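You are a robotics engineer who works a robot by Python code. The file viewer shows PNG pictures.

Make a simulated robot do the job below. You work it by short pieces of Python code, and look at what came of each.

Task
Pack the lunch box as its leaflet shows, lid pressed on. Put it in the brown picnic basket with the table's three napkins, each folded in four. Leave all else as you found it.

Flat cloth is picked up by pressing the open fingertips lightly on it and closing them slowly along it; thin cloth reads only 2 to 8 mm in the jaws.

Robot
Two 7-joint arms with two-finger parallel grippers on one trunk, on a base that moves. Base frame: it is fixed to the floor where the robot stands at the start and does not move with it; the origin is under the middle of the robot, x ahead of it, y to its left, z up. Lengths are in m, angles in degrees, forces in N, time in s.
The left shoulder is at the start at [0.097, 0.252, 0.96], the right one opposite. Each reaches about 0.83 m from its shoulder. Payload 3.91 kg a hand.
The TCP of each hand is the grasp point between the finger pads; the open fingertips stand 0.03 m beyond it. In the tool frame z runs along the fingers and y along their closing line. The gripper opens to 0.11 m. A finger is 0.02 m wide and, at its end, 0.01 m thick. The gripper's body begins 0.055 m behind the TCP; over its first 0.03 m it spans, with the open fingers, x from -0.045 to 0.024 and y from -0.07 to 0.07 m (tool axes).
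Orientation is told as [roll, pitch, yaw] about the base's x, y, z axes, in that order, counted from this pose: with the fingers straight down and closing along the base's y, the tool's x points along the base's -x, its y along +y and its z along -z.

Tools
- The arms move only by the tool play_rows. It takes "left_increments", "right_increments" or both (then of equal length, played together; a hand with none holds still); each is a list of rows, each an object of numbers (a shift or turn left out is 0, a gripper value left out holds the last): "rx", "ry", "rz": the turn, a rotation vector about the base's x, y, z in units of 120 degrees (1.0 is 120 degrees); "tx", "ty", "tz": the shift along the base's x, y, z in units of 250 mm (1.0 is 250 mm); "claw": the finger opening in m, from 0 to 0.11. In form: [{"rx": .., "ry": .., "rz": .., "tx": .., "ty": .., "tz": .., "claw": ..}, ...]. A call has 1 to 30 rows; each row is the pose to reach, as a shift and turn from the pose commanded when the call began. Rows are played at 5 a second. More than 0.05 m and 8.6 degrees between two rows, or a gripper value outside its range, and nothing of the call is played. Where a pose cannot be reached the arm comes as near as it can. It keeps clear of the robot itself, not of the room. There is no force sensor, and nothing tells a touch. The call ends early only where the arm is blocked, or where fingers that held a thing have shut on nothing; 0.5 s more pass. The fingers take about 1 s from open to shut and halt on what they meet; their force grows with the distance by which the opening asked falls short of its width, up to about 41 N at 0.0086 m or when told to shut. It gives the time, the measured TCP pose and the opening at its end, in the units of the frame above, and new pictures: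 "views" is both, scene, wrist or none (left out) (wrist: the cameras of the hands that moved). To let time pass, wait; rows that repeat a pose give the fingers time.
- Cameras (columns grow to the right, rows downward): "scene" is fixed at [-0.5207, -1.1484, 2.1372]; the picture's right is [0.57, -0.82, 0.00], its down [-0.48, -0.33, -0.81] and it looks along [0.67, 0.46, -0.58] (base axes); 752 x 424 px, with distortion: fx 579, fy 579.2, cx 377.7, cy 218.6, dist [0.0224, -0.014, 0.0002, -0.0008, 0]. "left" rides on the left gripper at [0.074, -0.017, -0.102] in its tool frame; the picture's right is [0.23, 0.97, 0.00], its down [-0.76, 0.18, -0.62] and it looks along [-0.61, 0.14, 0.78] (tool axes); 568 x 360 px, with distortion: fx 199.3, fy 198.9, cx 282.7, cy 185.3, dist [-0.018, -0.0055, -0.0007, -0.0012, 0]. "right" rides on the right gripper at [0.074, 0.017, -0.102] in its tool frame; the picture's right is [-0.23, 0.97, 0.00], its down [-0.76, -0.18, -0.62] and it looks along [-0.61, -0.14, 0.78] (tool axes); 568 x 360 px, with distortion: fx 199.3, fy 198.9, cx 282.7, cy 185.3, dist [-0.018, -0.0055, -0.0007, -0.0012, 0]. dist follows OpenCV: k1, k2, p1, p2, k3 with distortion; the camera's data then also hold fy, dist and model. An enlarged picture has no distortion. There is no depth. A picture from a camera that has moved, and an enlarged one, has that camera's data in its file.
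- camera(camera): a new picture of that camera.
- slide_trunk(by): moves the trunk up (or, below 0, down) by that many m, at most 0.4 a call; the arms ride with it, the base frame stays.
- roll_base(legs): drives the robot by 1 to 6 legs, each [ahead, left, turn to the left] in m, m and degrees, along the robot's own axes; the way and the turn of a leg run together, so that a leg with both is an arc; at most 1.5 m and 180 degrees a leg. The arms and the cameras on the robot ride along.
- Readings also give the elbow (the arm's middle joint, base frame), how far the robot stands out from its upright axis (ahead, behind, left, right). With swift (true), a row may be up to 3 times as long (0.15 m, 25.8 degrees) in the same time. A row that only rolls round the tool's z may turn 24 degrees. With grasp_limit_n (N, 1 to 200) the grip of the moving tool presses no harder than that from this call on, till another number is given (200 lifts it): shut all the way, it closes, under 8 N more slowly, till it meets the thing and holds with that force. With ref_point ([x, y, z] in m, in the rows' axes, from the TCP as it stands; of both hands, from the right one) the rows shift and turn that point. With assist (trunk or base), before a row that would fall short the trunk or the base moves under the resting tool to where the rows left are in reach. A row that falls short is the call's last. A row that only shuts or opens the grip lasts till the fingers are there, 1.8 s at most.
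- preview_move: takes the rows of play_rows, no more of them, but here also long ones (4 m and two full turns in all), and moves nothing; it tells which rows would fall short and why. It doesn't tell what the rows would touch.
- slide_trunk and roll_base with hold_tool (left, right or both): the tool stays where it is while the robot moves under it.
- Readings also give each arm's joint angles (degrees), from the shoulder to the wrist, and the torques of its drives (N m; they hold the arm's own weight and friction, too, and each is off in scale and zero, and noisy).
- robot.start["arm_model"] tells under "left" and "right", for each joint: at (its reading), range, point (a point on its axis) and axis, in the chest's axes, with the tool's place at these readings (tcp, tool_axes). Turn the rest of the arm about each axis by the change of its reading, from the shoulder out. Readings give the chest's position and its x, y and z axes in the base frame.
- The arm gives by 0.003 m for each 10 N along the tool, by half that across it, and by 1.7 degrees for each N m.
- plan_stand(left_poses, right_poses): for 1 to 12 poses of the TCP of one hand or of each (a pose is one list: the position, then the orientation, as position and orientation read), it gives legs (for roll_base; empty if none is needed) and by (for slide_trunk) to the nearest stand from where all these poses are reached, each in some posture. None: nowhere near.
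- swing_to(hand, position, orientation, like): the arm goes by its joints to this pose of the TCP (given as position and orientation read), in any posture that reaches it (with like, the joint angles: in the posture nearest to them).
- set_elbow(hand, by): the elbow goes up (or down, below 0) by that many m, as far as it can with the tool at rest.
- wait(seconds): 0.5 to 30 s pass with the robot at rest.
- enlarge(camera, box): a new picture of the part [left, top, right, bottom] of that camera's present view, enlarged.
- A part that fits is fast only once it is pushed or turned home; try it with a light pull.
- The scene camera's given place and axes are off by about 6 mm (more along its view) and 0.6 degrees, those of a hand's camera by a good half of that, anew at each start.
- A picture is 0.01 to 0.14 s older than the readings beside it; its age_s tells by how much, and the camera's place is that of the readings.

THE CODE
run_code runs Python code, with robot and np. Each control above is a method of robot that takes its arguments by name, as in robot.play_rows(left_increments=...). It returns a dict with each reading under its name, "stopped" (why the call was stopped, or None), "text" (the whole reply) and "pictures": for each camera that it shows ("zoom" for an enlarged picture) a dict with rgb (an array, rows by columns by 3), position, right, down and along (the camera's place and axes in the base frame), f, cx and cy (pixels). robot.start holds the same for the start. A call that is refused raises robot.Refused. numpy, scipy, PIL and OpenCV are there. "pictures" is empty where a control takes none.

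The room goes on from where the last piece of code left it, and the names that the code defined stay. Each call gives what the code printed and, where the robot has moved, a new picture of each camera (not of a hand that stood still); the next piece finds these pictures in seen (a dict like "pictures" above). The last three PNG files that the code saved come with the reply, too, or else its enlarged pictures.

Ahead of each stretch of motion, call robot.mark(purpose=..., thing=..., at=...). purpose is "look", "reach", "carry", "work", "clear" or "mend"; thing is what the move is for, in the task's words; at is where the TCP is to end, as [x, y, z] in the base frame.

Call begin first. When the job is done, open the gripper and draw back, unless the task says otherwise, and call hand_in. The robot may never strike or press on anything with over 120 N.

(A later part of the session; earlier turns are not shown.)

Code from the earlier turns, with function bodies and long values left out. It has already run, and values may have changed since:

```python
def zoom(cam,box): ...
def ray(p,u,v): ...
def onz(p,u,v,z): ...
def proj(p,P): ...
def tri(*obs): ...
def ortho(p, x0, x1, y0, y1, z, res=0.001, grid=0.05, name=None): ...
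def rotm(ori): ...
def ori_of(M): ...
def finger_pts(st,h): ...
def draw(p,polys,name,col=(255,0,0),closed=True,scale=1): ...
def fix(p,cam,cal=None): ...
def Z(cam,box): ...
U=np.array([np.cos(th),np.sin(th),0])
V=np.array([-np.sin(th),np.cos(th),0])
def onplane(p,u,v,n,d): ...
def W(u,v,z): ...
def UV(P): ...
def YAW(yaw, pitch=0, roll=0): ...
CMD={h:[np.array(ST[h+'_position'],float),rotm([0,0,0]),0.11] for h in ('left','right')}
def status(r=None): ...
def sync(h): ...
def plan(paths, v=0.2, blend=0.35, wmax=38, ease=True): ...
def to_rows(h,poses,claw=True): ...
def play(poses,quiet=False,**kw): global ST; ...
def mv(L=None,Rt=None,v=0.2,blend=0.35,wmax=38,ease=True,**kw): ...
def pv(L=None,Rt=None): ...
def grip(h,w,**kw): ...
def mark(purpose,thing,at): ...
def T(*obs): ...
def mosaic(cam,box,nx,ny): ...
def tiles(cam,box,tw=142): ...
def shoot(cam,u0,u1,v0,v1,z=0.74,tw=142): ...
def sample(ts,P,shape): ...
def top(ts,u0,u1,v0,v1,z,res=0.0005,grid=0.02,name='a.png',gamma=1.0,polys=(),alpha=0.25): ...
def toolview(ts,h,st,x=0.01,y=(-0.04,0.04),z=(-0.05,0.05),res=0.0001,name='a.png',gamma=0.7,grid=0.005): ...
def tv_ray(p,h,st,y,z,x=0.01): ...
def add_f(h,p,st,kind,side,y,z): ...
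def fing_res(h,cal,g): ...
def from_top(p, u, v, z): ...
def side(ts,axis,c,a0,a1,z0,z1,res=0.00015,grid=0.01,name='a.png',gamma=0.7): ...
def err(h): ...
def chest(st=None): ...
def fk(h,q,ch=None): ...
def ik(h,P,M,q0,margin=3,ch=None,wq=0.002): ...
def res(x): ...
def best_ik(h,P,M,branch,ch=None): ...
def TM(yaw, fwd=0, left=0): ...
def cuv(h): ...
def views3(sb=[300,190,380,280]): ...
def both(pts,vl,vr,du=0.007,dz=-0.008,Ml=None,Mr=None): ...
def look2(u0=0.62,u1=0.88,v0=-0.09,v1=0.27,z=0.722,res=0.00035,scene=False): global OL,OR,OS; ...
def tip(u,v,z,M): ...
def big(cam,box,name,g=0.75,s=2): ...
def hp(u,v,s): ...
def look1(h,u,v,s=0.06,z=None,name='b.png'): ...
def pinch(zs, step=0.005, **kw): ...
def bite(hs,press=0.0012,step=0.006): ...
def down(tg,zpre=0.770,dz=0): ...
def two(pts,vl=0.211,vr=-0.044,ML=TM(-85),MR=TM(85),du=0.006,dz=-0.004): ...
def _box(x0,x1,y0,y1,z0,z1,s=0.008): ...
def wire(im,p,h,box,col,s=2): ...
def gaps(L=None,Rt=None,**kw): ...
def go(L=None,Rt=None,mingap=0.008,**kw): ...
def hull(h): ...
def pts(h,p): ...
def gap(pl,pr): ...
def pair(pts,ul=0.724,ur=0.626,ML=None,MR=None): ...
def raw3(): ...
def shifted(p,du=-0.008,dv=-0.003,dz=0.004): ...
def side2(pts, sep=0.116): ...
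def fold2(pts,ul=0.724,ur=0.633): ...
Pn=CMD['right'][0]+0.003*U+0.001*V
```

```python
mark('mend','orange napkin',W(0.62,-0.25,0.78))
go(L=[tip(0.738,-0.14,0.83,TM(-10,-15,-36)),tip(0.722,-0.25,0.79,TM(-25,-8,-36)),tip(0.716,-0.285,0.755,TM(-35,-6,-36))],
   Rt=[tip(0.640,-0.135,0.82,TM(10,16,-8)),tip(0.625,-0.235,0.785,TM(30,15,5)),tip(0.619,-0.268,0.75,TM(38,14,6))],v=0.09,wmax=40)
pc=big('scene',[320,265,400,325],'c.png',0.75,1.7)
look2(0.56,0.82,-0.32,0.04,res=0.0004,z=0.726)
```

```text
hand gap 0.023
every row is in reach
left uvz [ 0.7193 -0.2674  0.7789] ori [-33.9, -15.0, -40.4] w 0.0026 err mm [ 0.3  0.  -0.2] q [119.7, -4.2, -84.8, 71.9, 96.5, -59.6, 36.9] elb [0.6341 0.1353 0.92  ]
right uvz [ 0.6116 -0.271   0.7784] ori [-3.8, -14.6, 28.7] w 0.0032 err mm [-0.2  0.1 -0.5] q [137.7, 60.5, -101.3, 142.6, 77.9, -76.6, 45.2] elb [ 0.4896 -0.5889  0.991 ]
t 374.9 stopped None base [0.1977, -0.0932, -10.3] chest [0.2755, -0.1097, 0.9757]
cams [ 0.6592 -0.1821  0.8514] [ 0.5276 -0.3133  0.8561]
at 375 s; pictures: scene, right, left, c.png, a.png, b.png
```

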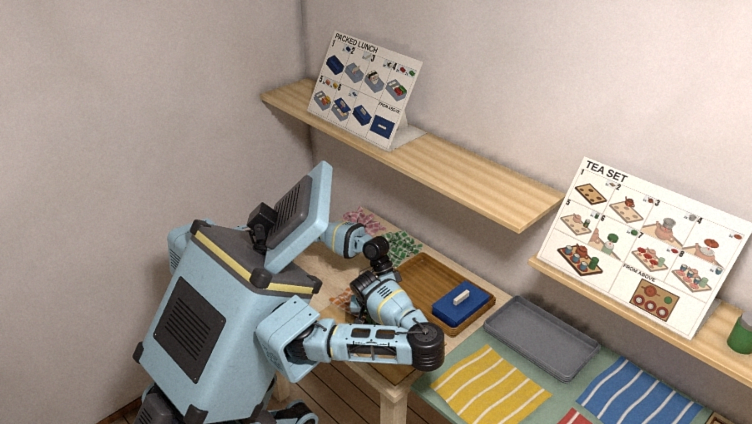

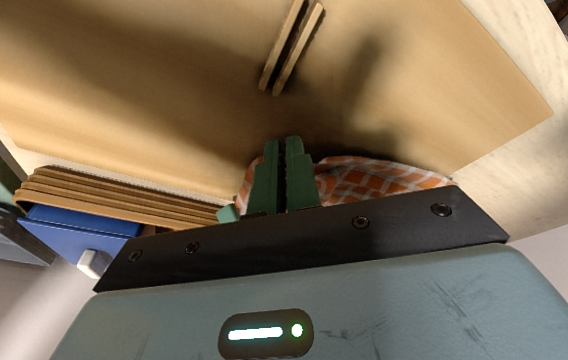

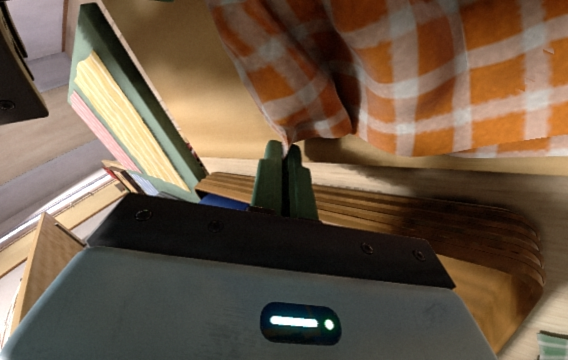

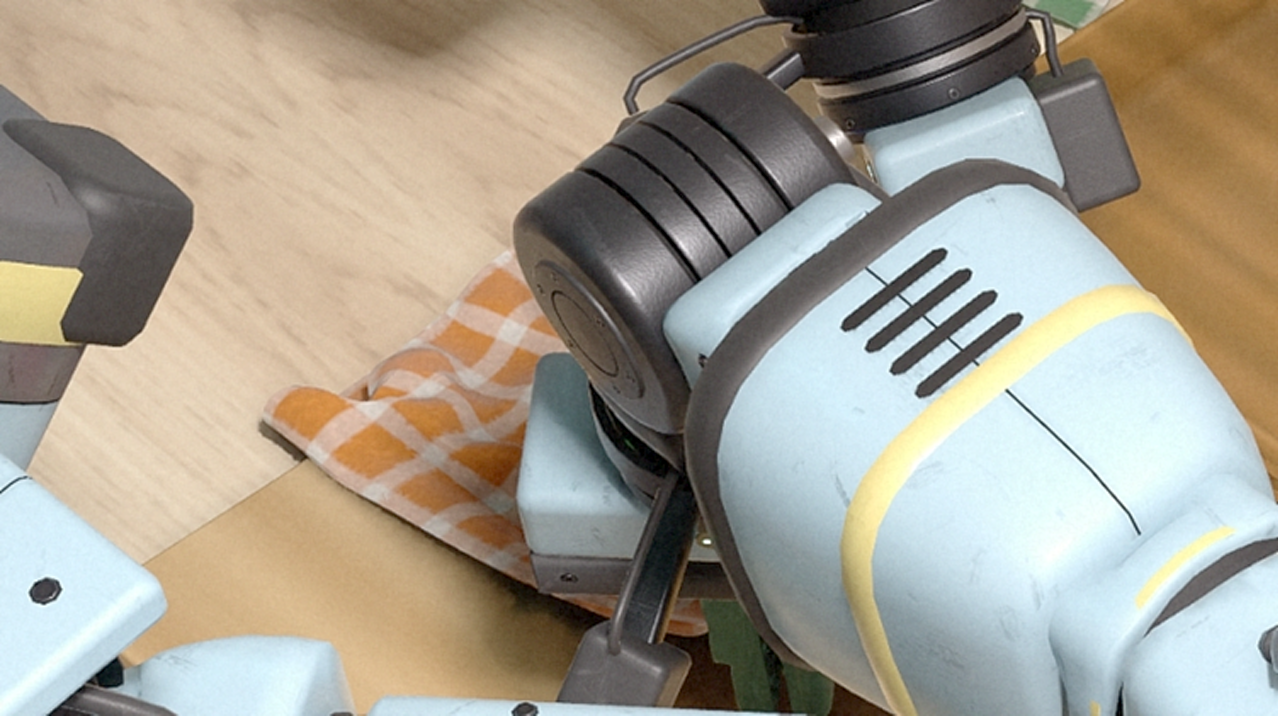

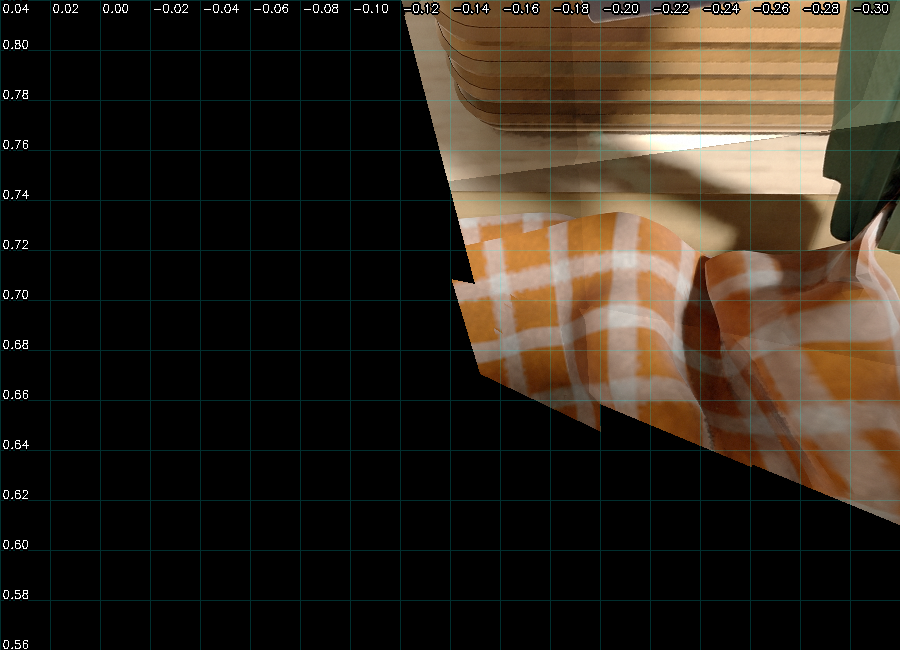

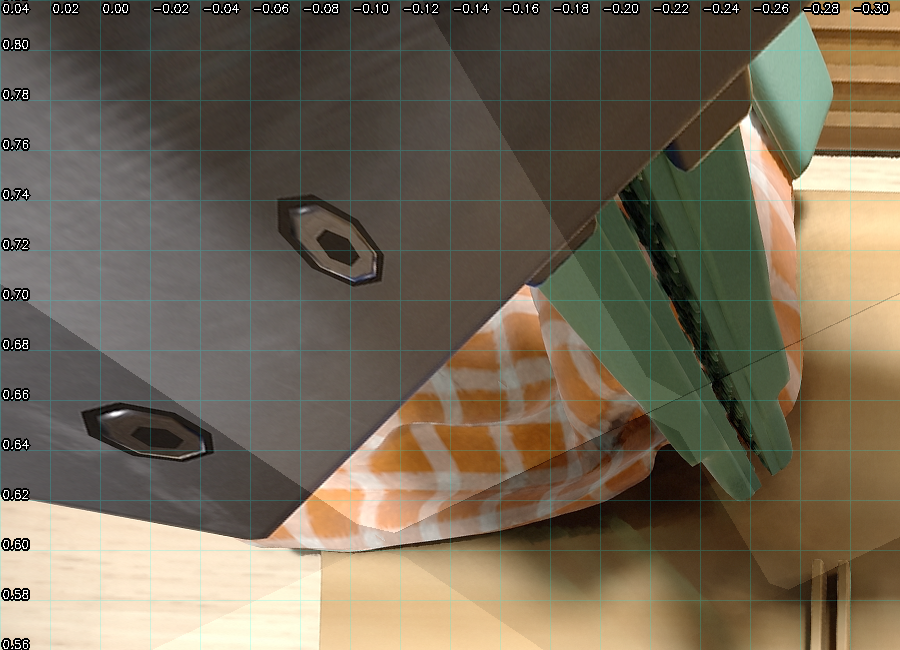

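```python
mark('mend','orange napkin',W(0.72,-0.29,0.82))
go(L=[tip(0.719,-0.289,0.756,TM(-35,-6,-36))+(0.022,),tip(0.725,-0.27,0.81,TM(-40,-4,-32))+(0.04,),tip(0.745,-0.10,0.80,TM(-100,0,-5))+(0.045,)],
   Rt=[tip(0.615,-0.272,0.753,TM(38,14,6))+(0.022,),tip(0.612,-0.285,0.80,TM(45,14,6))+(0.04,),tip(0.70,-0.29,0.80,TM(100,0,0))+(0.045,)],v=[0.02,0.1,0.2],wmax=42,blend=0.25)
pc=big('scene',[320,265,400,325],'c.png',0.75,1.7)
look2(0.56,0.82,-0.34,0.0,res=0.00035,z=0.729)
```

```text
hand gap 0.026
every row is in reach
left uvz [ 0.7457 -0.0965  0.83  ] ori [1.0, -4.8, -109.9] w 0.0444 err mm [0.7 0.9 0.1] q [132.9, 8.5, -87.3, 83.4, 95.8, -89.2, -24.3] elb [0.6404 0.2095 0.9951]
right uvz [ 0.6994 -0.2896  0.8297] ori [0.1, 0.2, 90.3] w 0.0444 err mm [-0.6  0.4 -0.3] q [141.7, 49.9, -97.3, 113.9, 99.5, -89.7, -37.3] elb [ 0.5335 -0.5497  1.0169]
t 378.2 stopped None base [0.1977, -0.0932, -10.3] chest [0.2754, -0.1096, 0.9757]
cams [ 0.7422 -0.0135  0.9264] [ 0.699  -0.3613  0.9297]
at 378 s; pictures: scene, right, left, c.png, a.png, b.png
```

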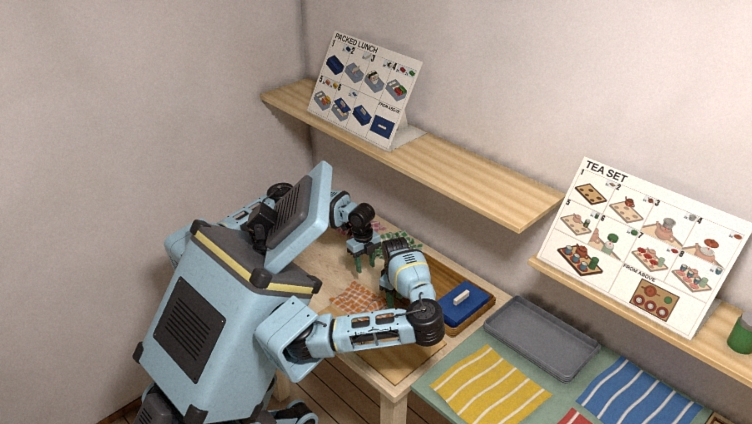

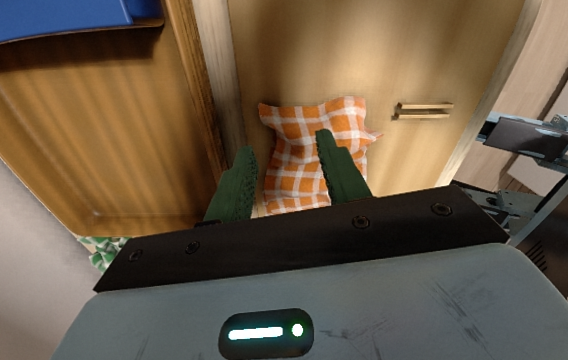

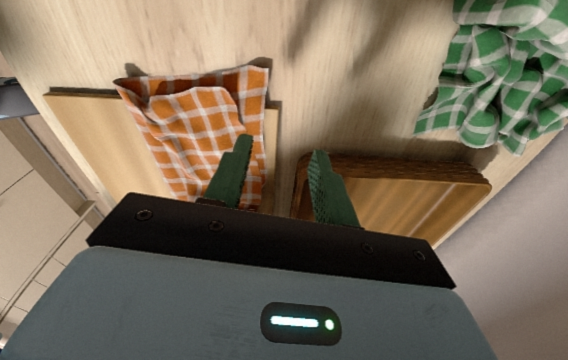

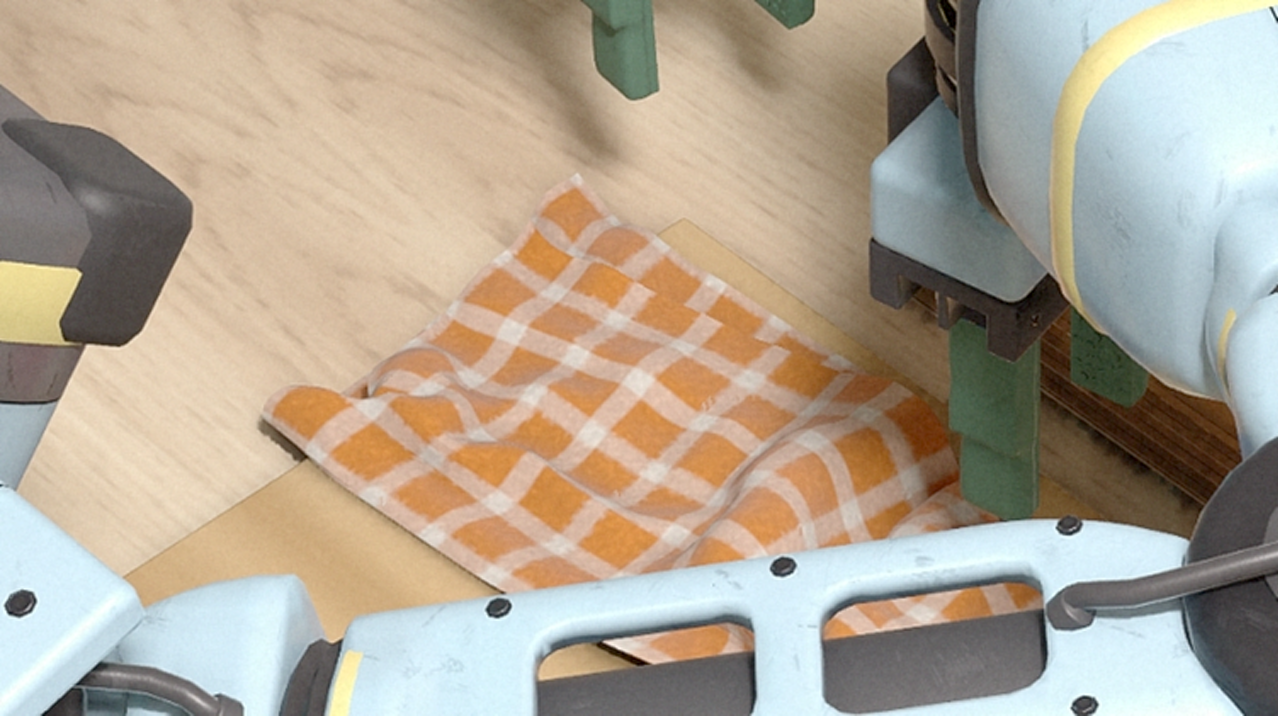

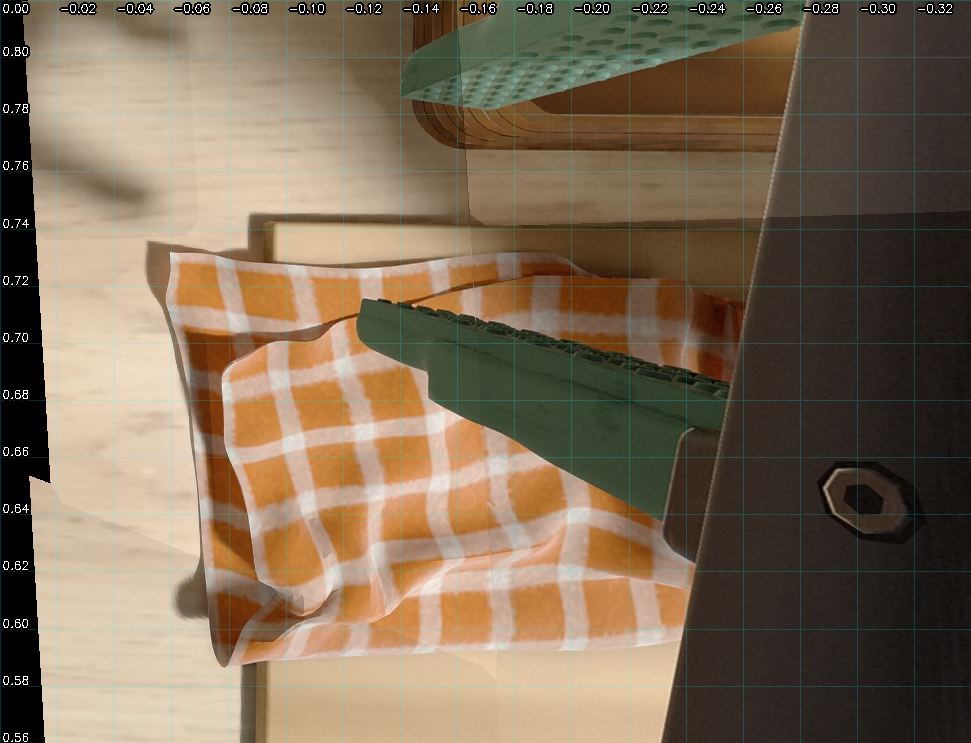

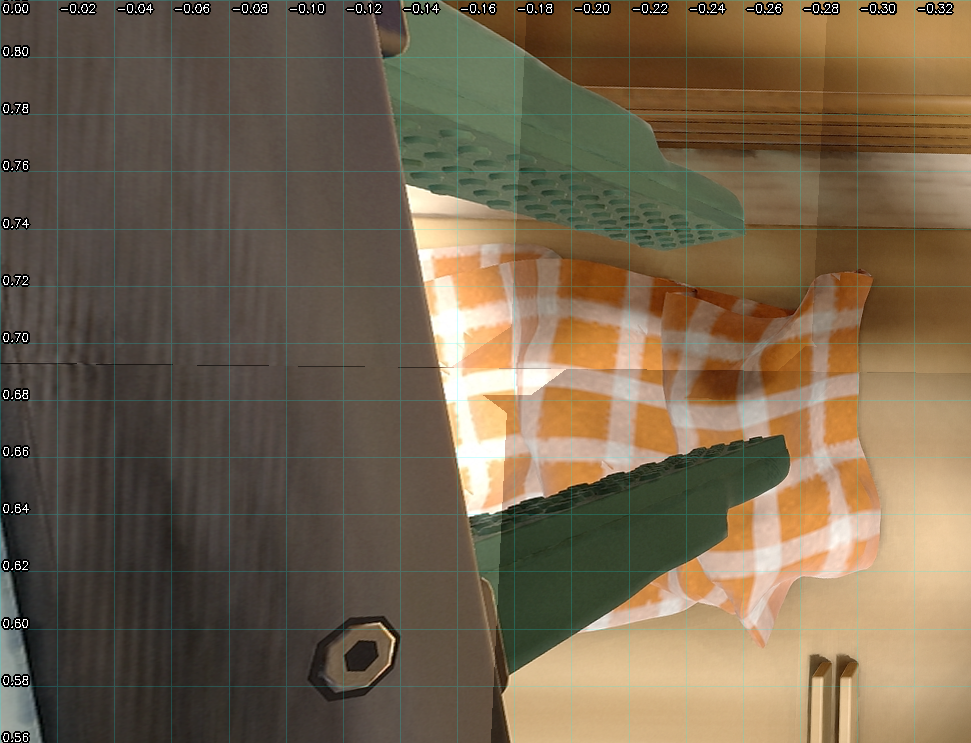

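```python
pb=big('right',[240,85,310,135],'b.png',0.7,2)
pa=big('left',[185,55,290,130],'a.png',0.7,2)
pc=big('scene',[335,275,370,300],'c.png',0.8,1.5)
```

```text
at 378 s; pictures: b.png, a.png, c.png
```

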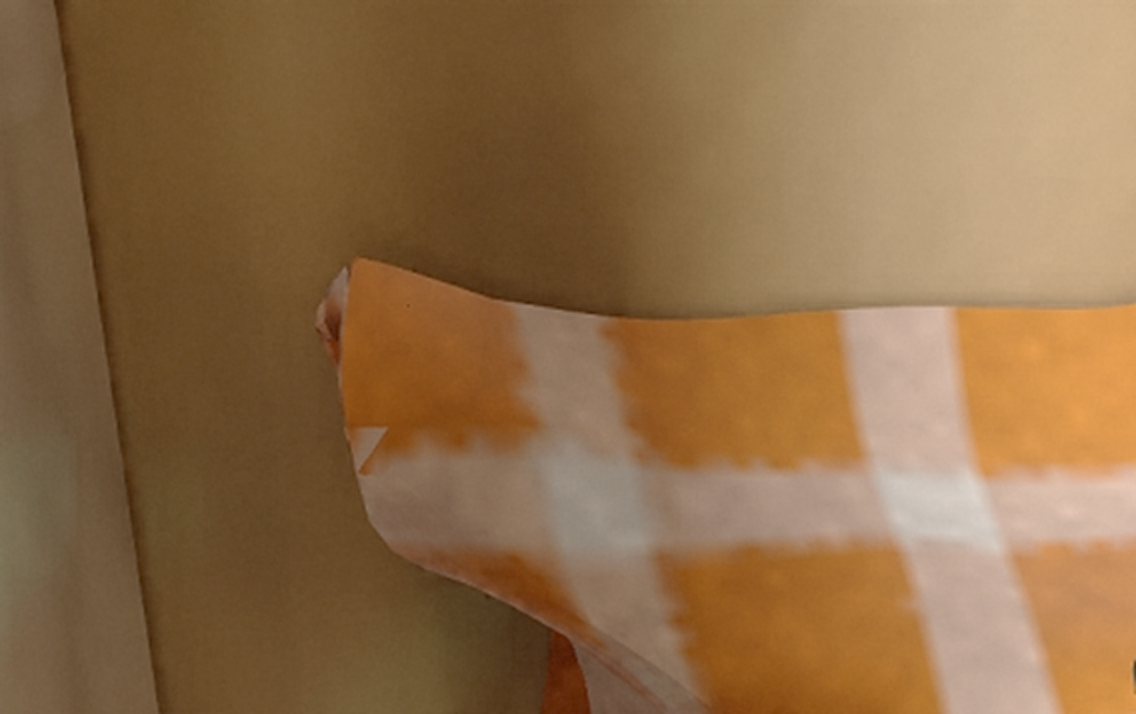

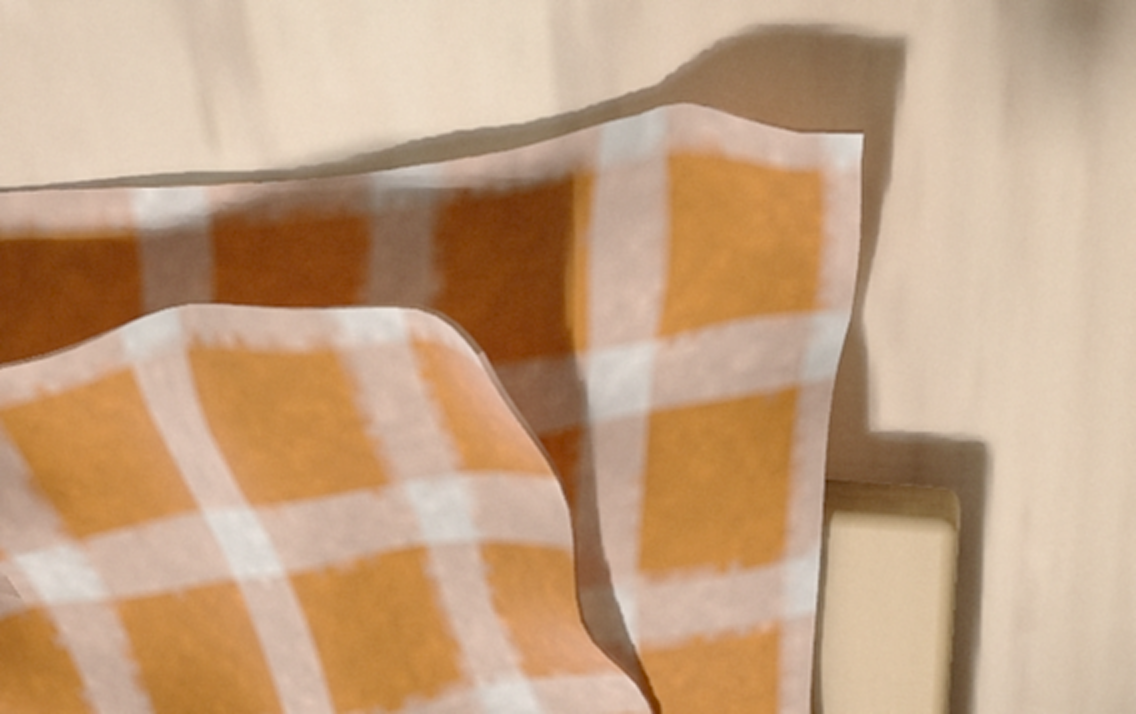

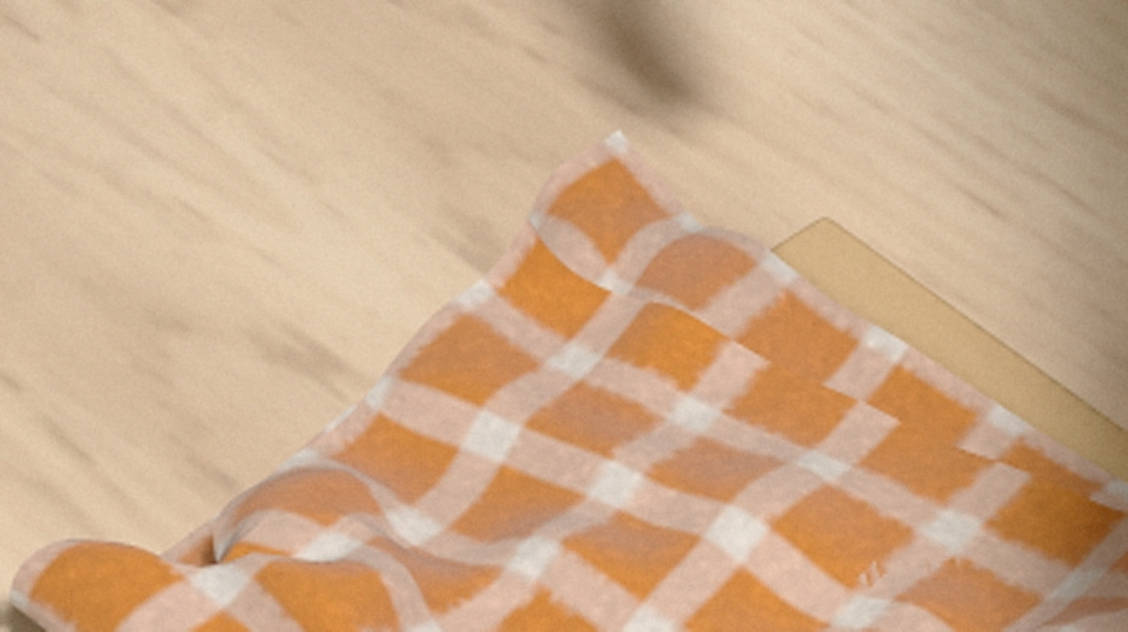

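```python
for nm,a,c in (('tip',(482,357),(535,218)),('x1',(440,510),(570,358)),('e1',(375,325),(475,295)),('low',(862,135),(618,130))):
    print(nm,T((pa,*hp(*a,2)),(pc,*hp(*c,1.5))))
```

```text
tip (array([ 0.6976, -0.0751,  0.7472]), array([0.5, 0.5]))
x1 (array([ 0.6883, -0.0937,  0.7366]), array([1.1, 1.1]))
e1 (array([ 0.6855, -0.0752,  0.7391]), array([1., 1.]))
low (array([ 0.7312, -0.0579,  0.7332]), array([1., 1.]))
at 378 s; pictures: none, as the robot has not moved
```

```python
Mk=TM(-95,0,-3)
mark('mend','orange napkin',W(0.687,-0.08,0.766))
go(L=[tip(0.699,-0.081,0.765,Mk)+(0.034,),tip(0.698,-0.081,0.736,Mk)],v=[0.12,0.05],quiet=True)
mv(L=[tip(0.687,-0.080,0.7355,Mk)+(0.0,)],v=0.02)
pa=big('left',[200,90,360,200],'a.png',0.7,2)
pc=big('scene',[335,275,370,300],'c.png',0.8,1.5)
```

```text
every row is in reach
left uvz [ 0.6872 -0.0789  0.7654] ori [0.3, -3.1, -104.9] w 0.0017 err mm [ 0.2 -0.4 -0.1] q [128.2, 13.2, -92.1, 99.3, 90.3, -84.9, -8.3] elb [0.6389 0.2354 0.9659]
right uvz [ 0.6998 -0.2895  0.8297] ori [0.0, 0.2, 90.2] w 0.0444 err mm [-0.2  0.5 -0.3] q [141.6, 49.8, -97.3, 113.9, 99.4, -89.6, -37.2] elb [ 0.5335 -0.5487  1.0179]
t 381.0 stopped None base [0.1977, -0.0932, -10.3] chest [0.2752, -0.1096, 0.9763]
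at 381 s; pictures: scene, left, a.png, c.png
```

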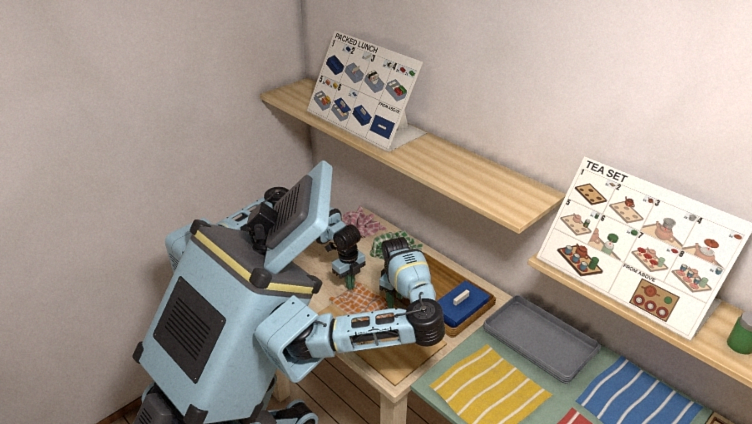

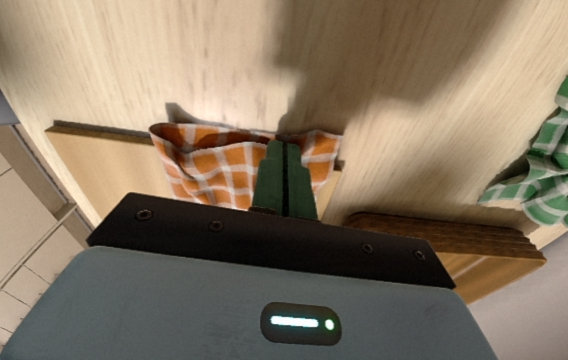

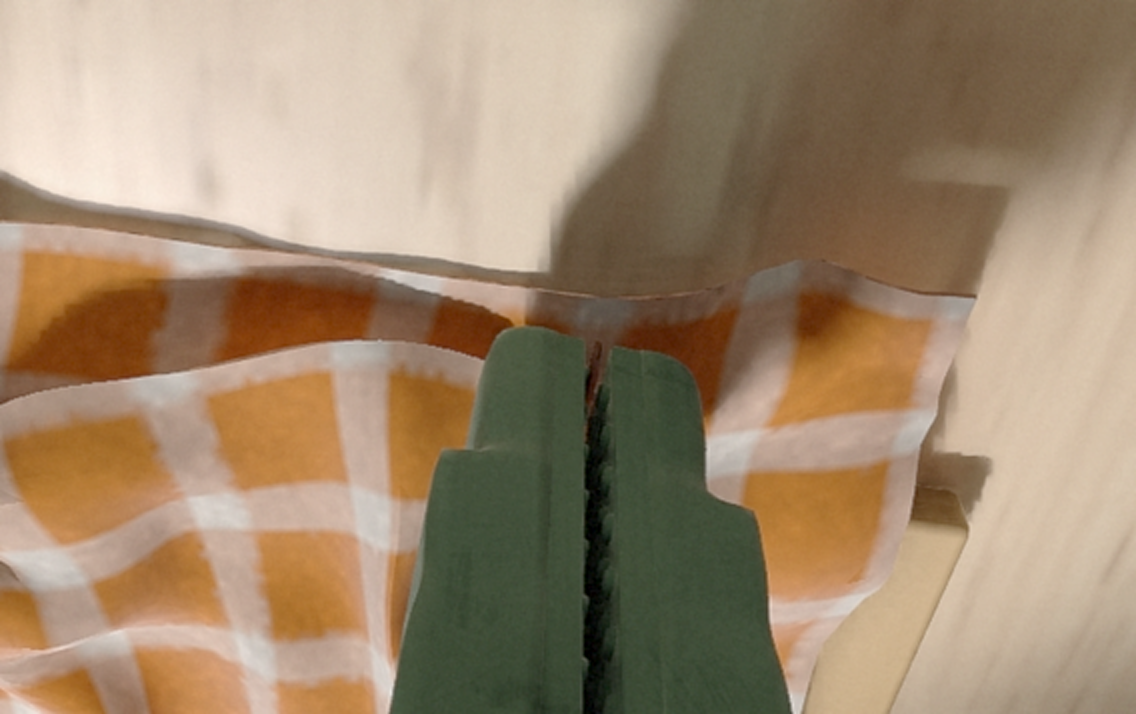

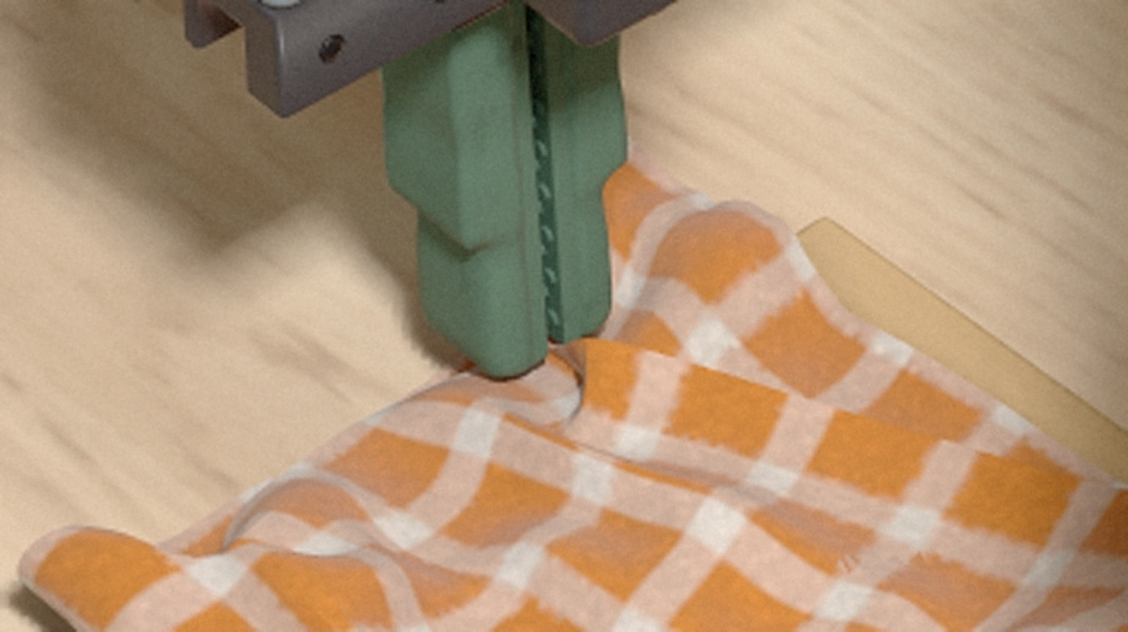

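```python
mark('mend','orange napkin',W(0.70,0.19,0.90))
go(L=[tip(0.69,-0.05,0.83,TM(-90)),tip(0.70,0.19,0.87,TM(-85))],Rt=[tip(0.71,-0.29,0.80,TM(100)),tip(0.72,-0.05,0.80,TM(100))],v=0.14)
pc=big('scene',[295,225,375,310],'c.png',0.8,1.7)
pb=big('right',[200,70,400,220],'a.png',0.7,2)
look1('right',0.70,0.01,s=0.08,name='b.png')
```

```text
every row is in reach
left uvz [0.7004 0.1903 0.9001] ori [0.1, 0.0, -95.2] w 0.0017 err mm [0.4 0.3 0.1] q [139.3, 52.6, -82.2, 111.1, 102.9, -103.1, -24.3] elb [0.5302 0.4367 1.0139]
right uvz [ 0.7206 -0.0497  0.83  ] ori [0.1, 0.2, 90.1] w 0.0444 err mm [ 0.6  0.3 -0. ] q [139.2, 10.2, -94.8, 89.8, 101.4, -87.6, -21.7] elb [ 0.6302 -0.3437  1.0278]
t 384.3 stopped None base [0.1977, -0.0933, -10.3] chest [0.2752, -0.1097, 0.9762]
right cam [ 0.7196 -0.1215  0.9299]
at 384 s; pictures: scene, right, left, c.png, a.png, b.png
```

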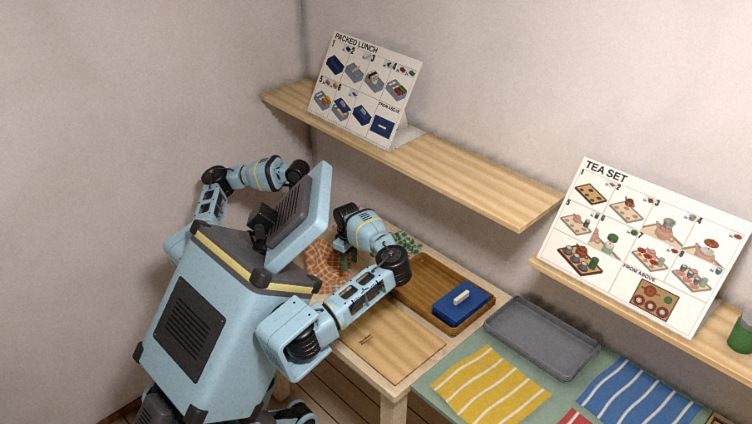

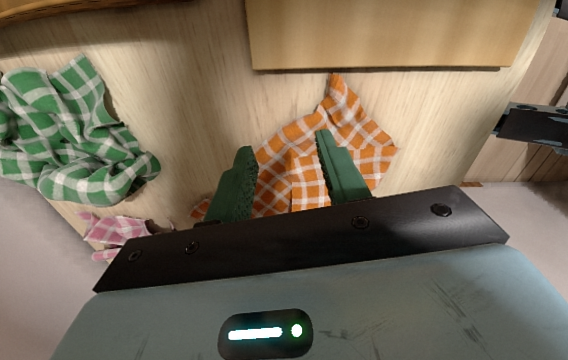

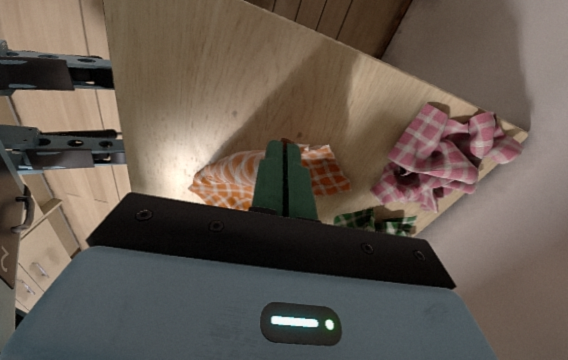

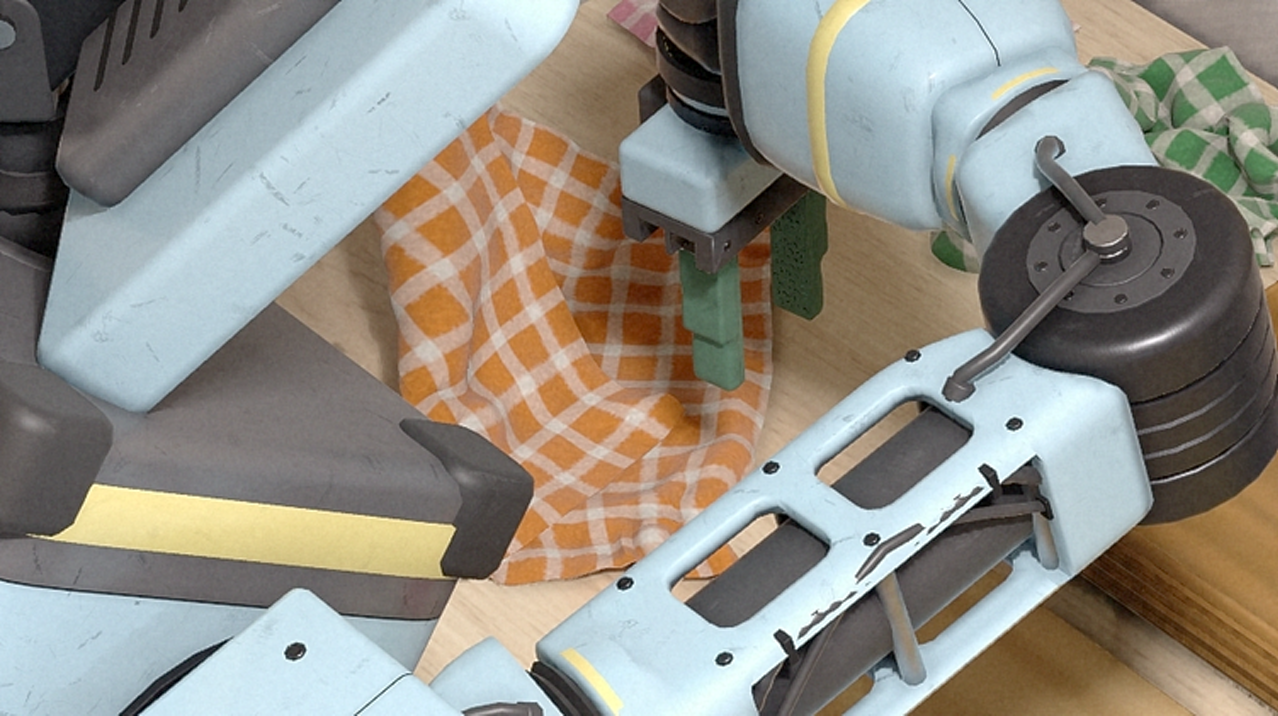

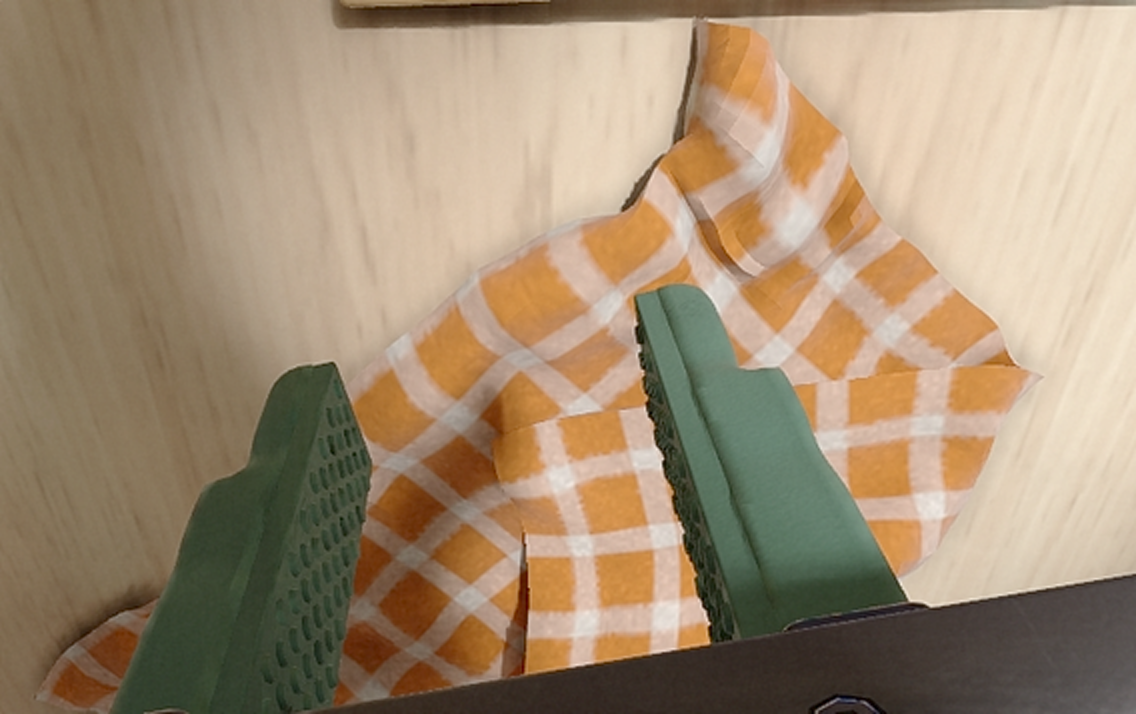

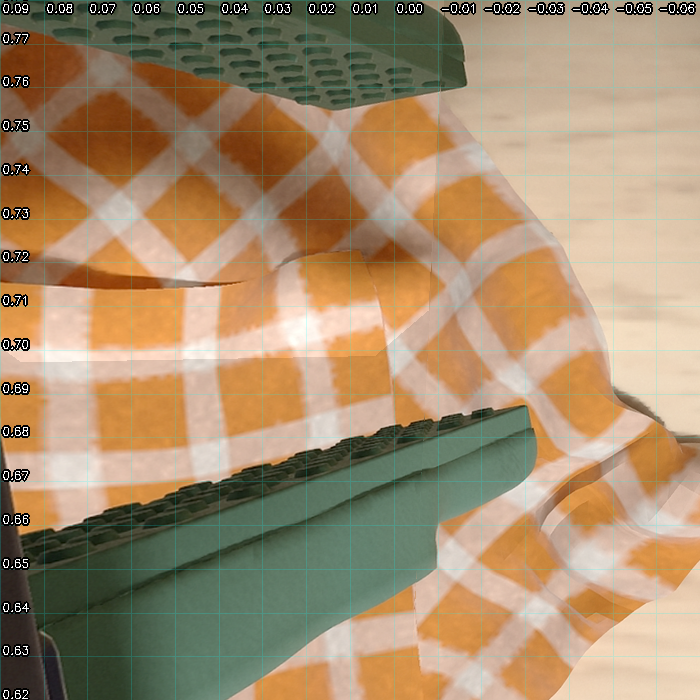

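```python
pb=big('right',[255,130,335,195],'b.png',0.9,2)
pc=big('scene',[325,260,355,287],'c.png',0.9,1.5)
```

```text
at 384 s; pictures: b.png, c.png
```

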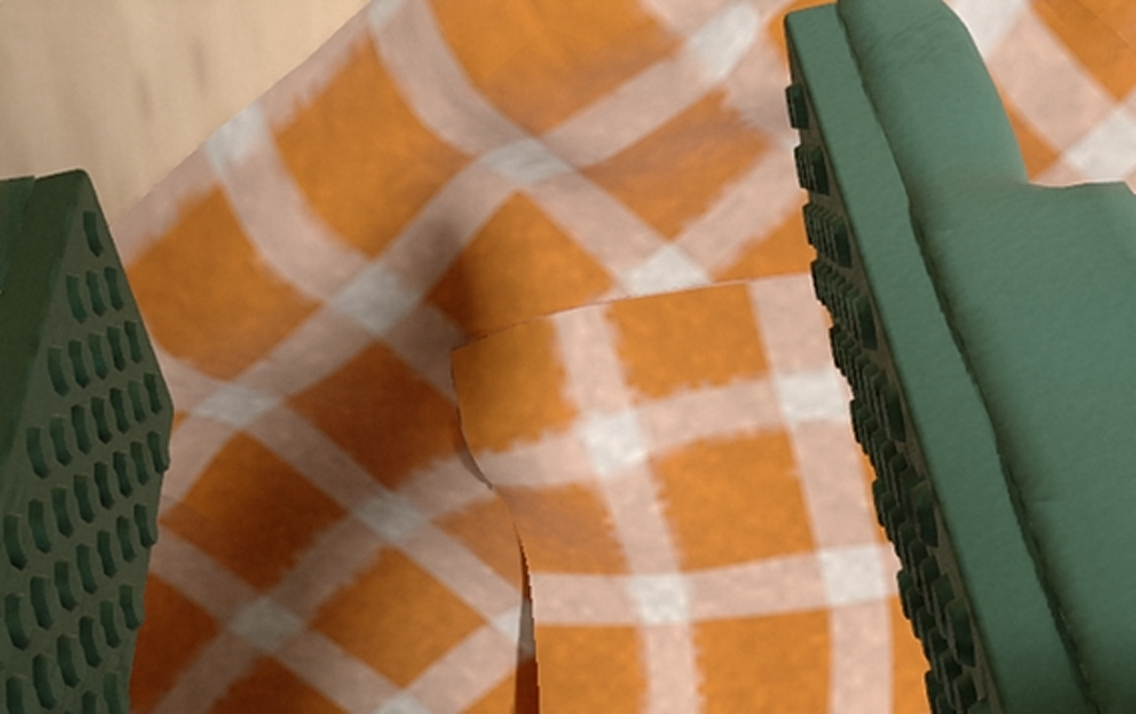

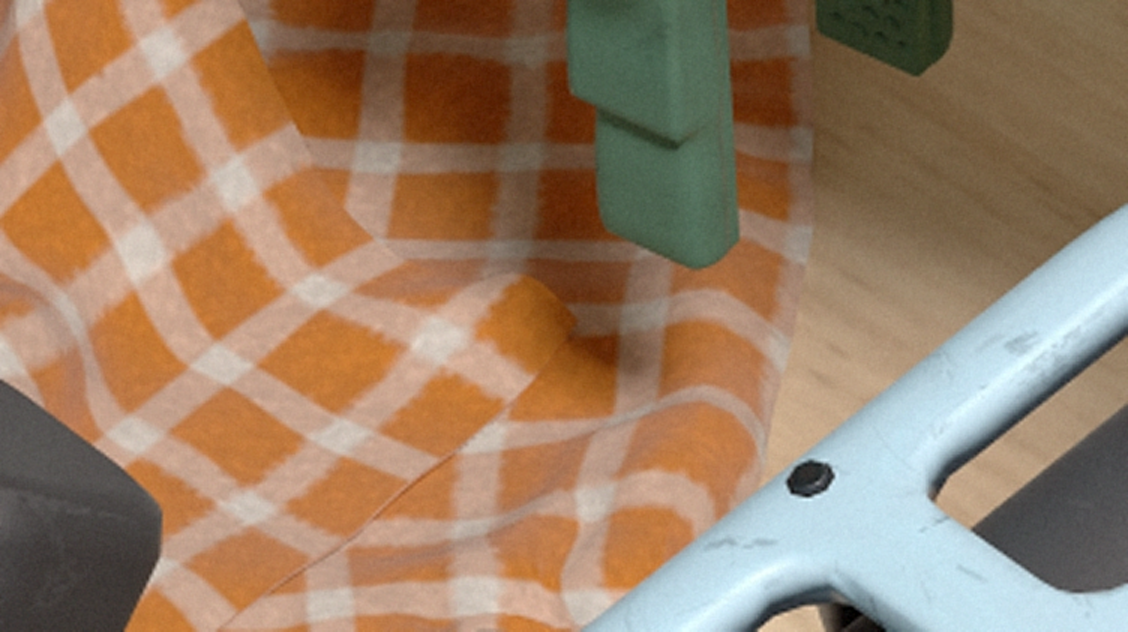

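```python
for nm,b,c in (('tip',(452,350),(577,325)),('x1',(615,442),(440,342)),('x2',(662,597),(320,290)),('x3',(815,397),(340,437)),('e',(475,468),(515,275)),('low1',(378,298),(645,318)),('low2',(525,163),(635,410)),('low3',(395,520),(515,252)),('low4',(665,272),(485,437))):
    print(nm,T((pb,*hp(*b,2)),(pc,*hp(*c,1.5))))
```

```text
tip (array([0.7221, 0.0086, 0.7217]), array([1.8, 1.8]))
x1 (array([0.7041, 0.0218, 0.7212]), array([1.4, 1.4]))
x2 (array([0.6985, 0.0447, 0.7213]), array([1.2, 1.2]))
x3 (array([0.6807, 0.0193, 0.7173]), array([1.3, 1.3]))
e (array([0.7203, 0.0219, 0.7252]), array([1.4, 1.4]))
low1 (array([0.7297, 0.0005, 0.7236]), array([2., 2.]))
low2 (array([ 0.7134, -0.0154,  0.7246]), array([1.9, 1.9]))
low3 (array([0.7305, 0.0344, 0.7166]), array([0.9, 0.9]))
low4 (array([0.6979, 0.0033, 0.7163]), array([2.1, 2.1]))
at 384 s; pictures: none, as the robot has not moved
```

```python
p=fix(robot.camera(camera='left')['pictures']['left'],'left'); print(UV(onz(p,329,145,0.725)),UV(onz(p,352,190,0.725)))
mark('mend','orange napkin',W(0.80,0.19,0.83))
go(L=[tip(0.66,0.235,0.84,TM(-85)),tip(0.64,0.24,0.765,TM(-85)),tip(0.64,0.243,0.77,TM(-85))+(0.025,),tip(0.66,0.24,0.82,TM(-90))+(0.045,),tip(0.77,0.20,0.81,TM(-110))],
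   Rt=[tip(0.71,-0.05,0.80,TM(100))]*4+[tip(0.68,-0.045,0.785,TM(100))],v=[0.12,0.12,0.03,0.12,0.15],blend=0.25)
pc=big('scene',[295,225,375,310],'c.png',0.8,1.7)
look2(0.56,0.88,-0.10,0.27,res=0.0004)
```

```text
[0.7906 0.1484 0.725 ] [0.8713 0.0794 0.725 ]
every row is in reach
left uvz [0.7703 0.1997 0.841 ] ori [0.1, 0.0, -120.2] w 0.0447 err mm [ 0.3 -0.3  1. ] q [133.8, 47.8, -86.8, 97.6, 95.0, -97.0, -59.6] elb [0.5541 0.4165 0.9911]
right uvz [ 0.6804 -0.0441  0.8148] ori [0.0, 0.3, 90.2] w 0.0444 err mm [ 0.4  0.9 -0.2] q [139.0, 10.7, -95.5, 98.4, 100.5, -85.4, -13.9] elb [ 0.6307 -0.3467  1.0262]
t 387.8 stopped None base [0.1978, -0.0932, -10.3] chest [0.2755, -0.1098, 0.9754]
cams [0.7806 0.2735 0.9441] [ 0.6795 -0.116   0.9149]
at 388 s; pictures: scene, right, left, c.png, a.png, b.png
```

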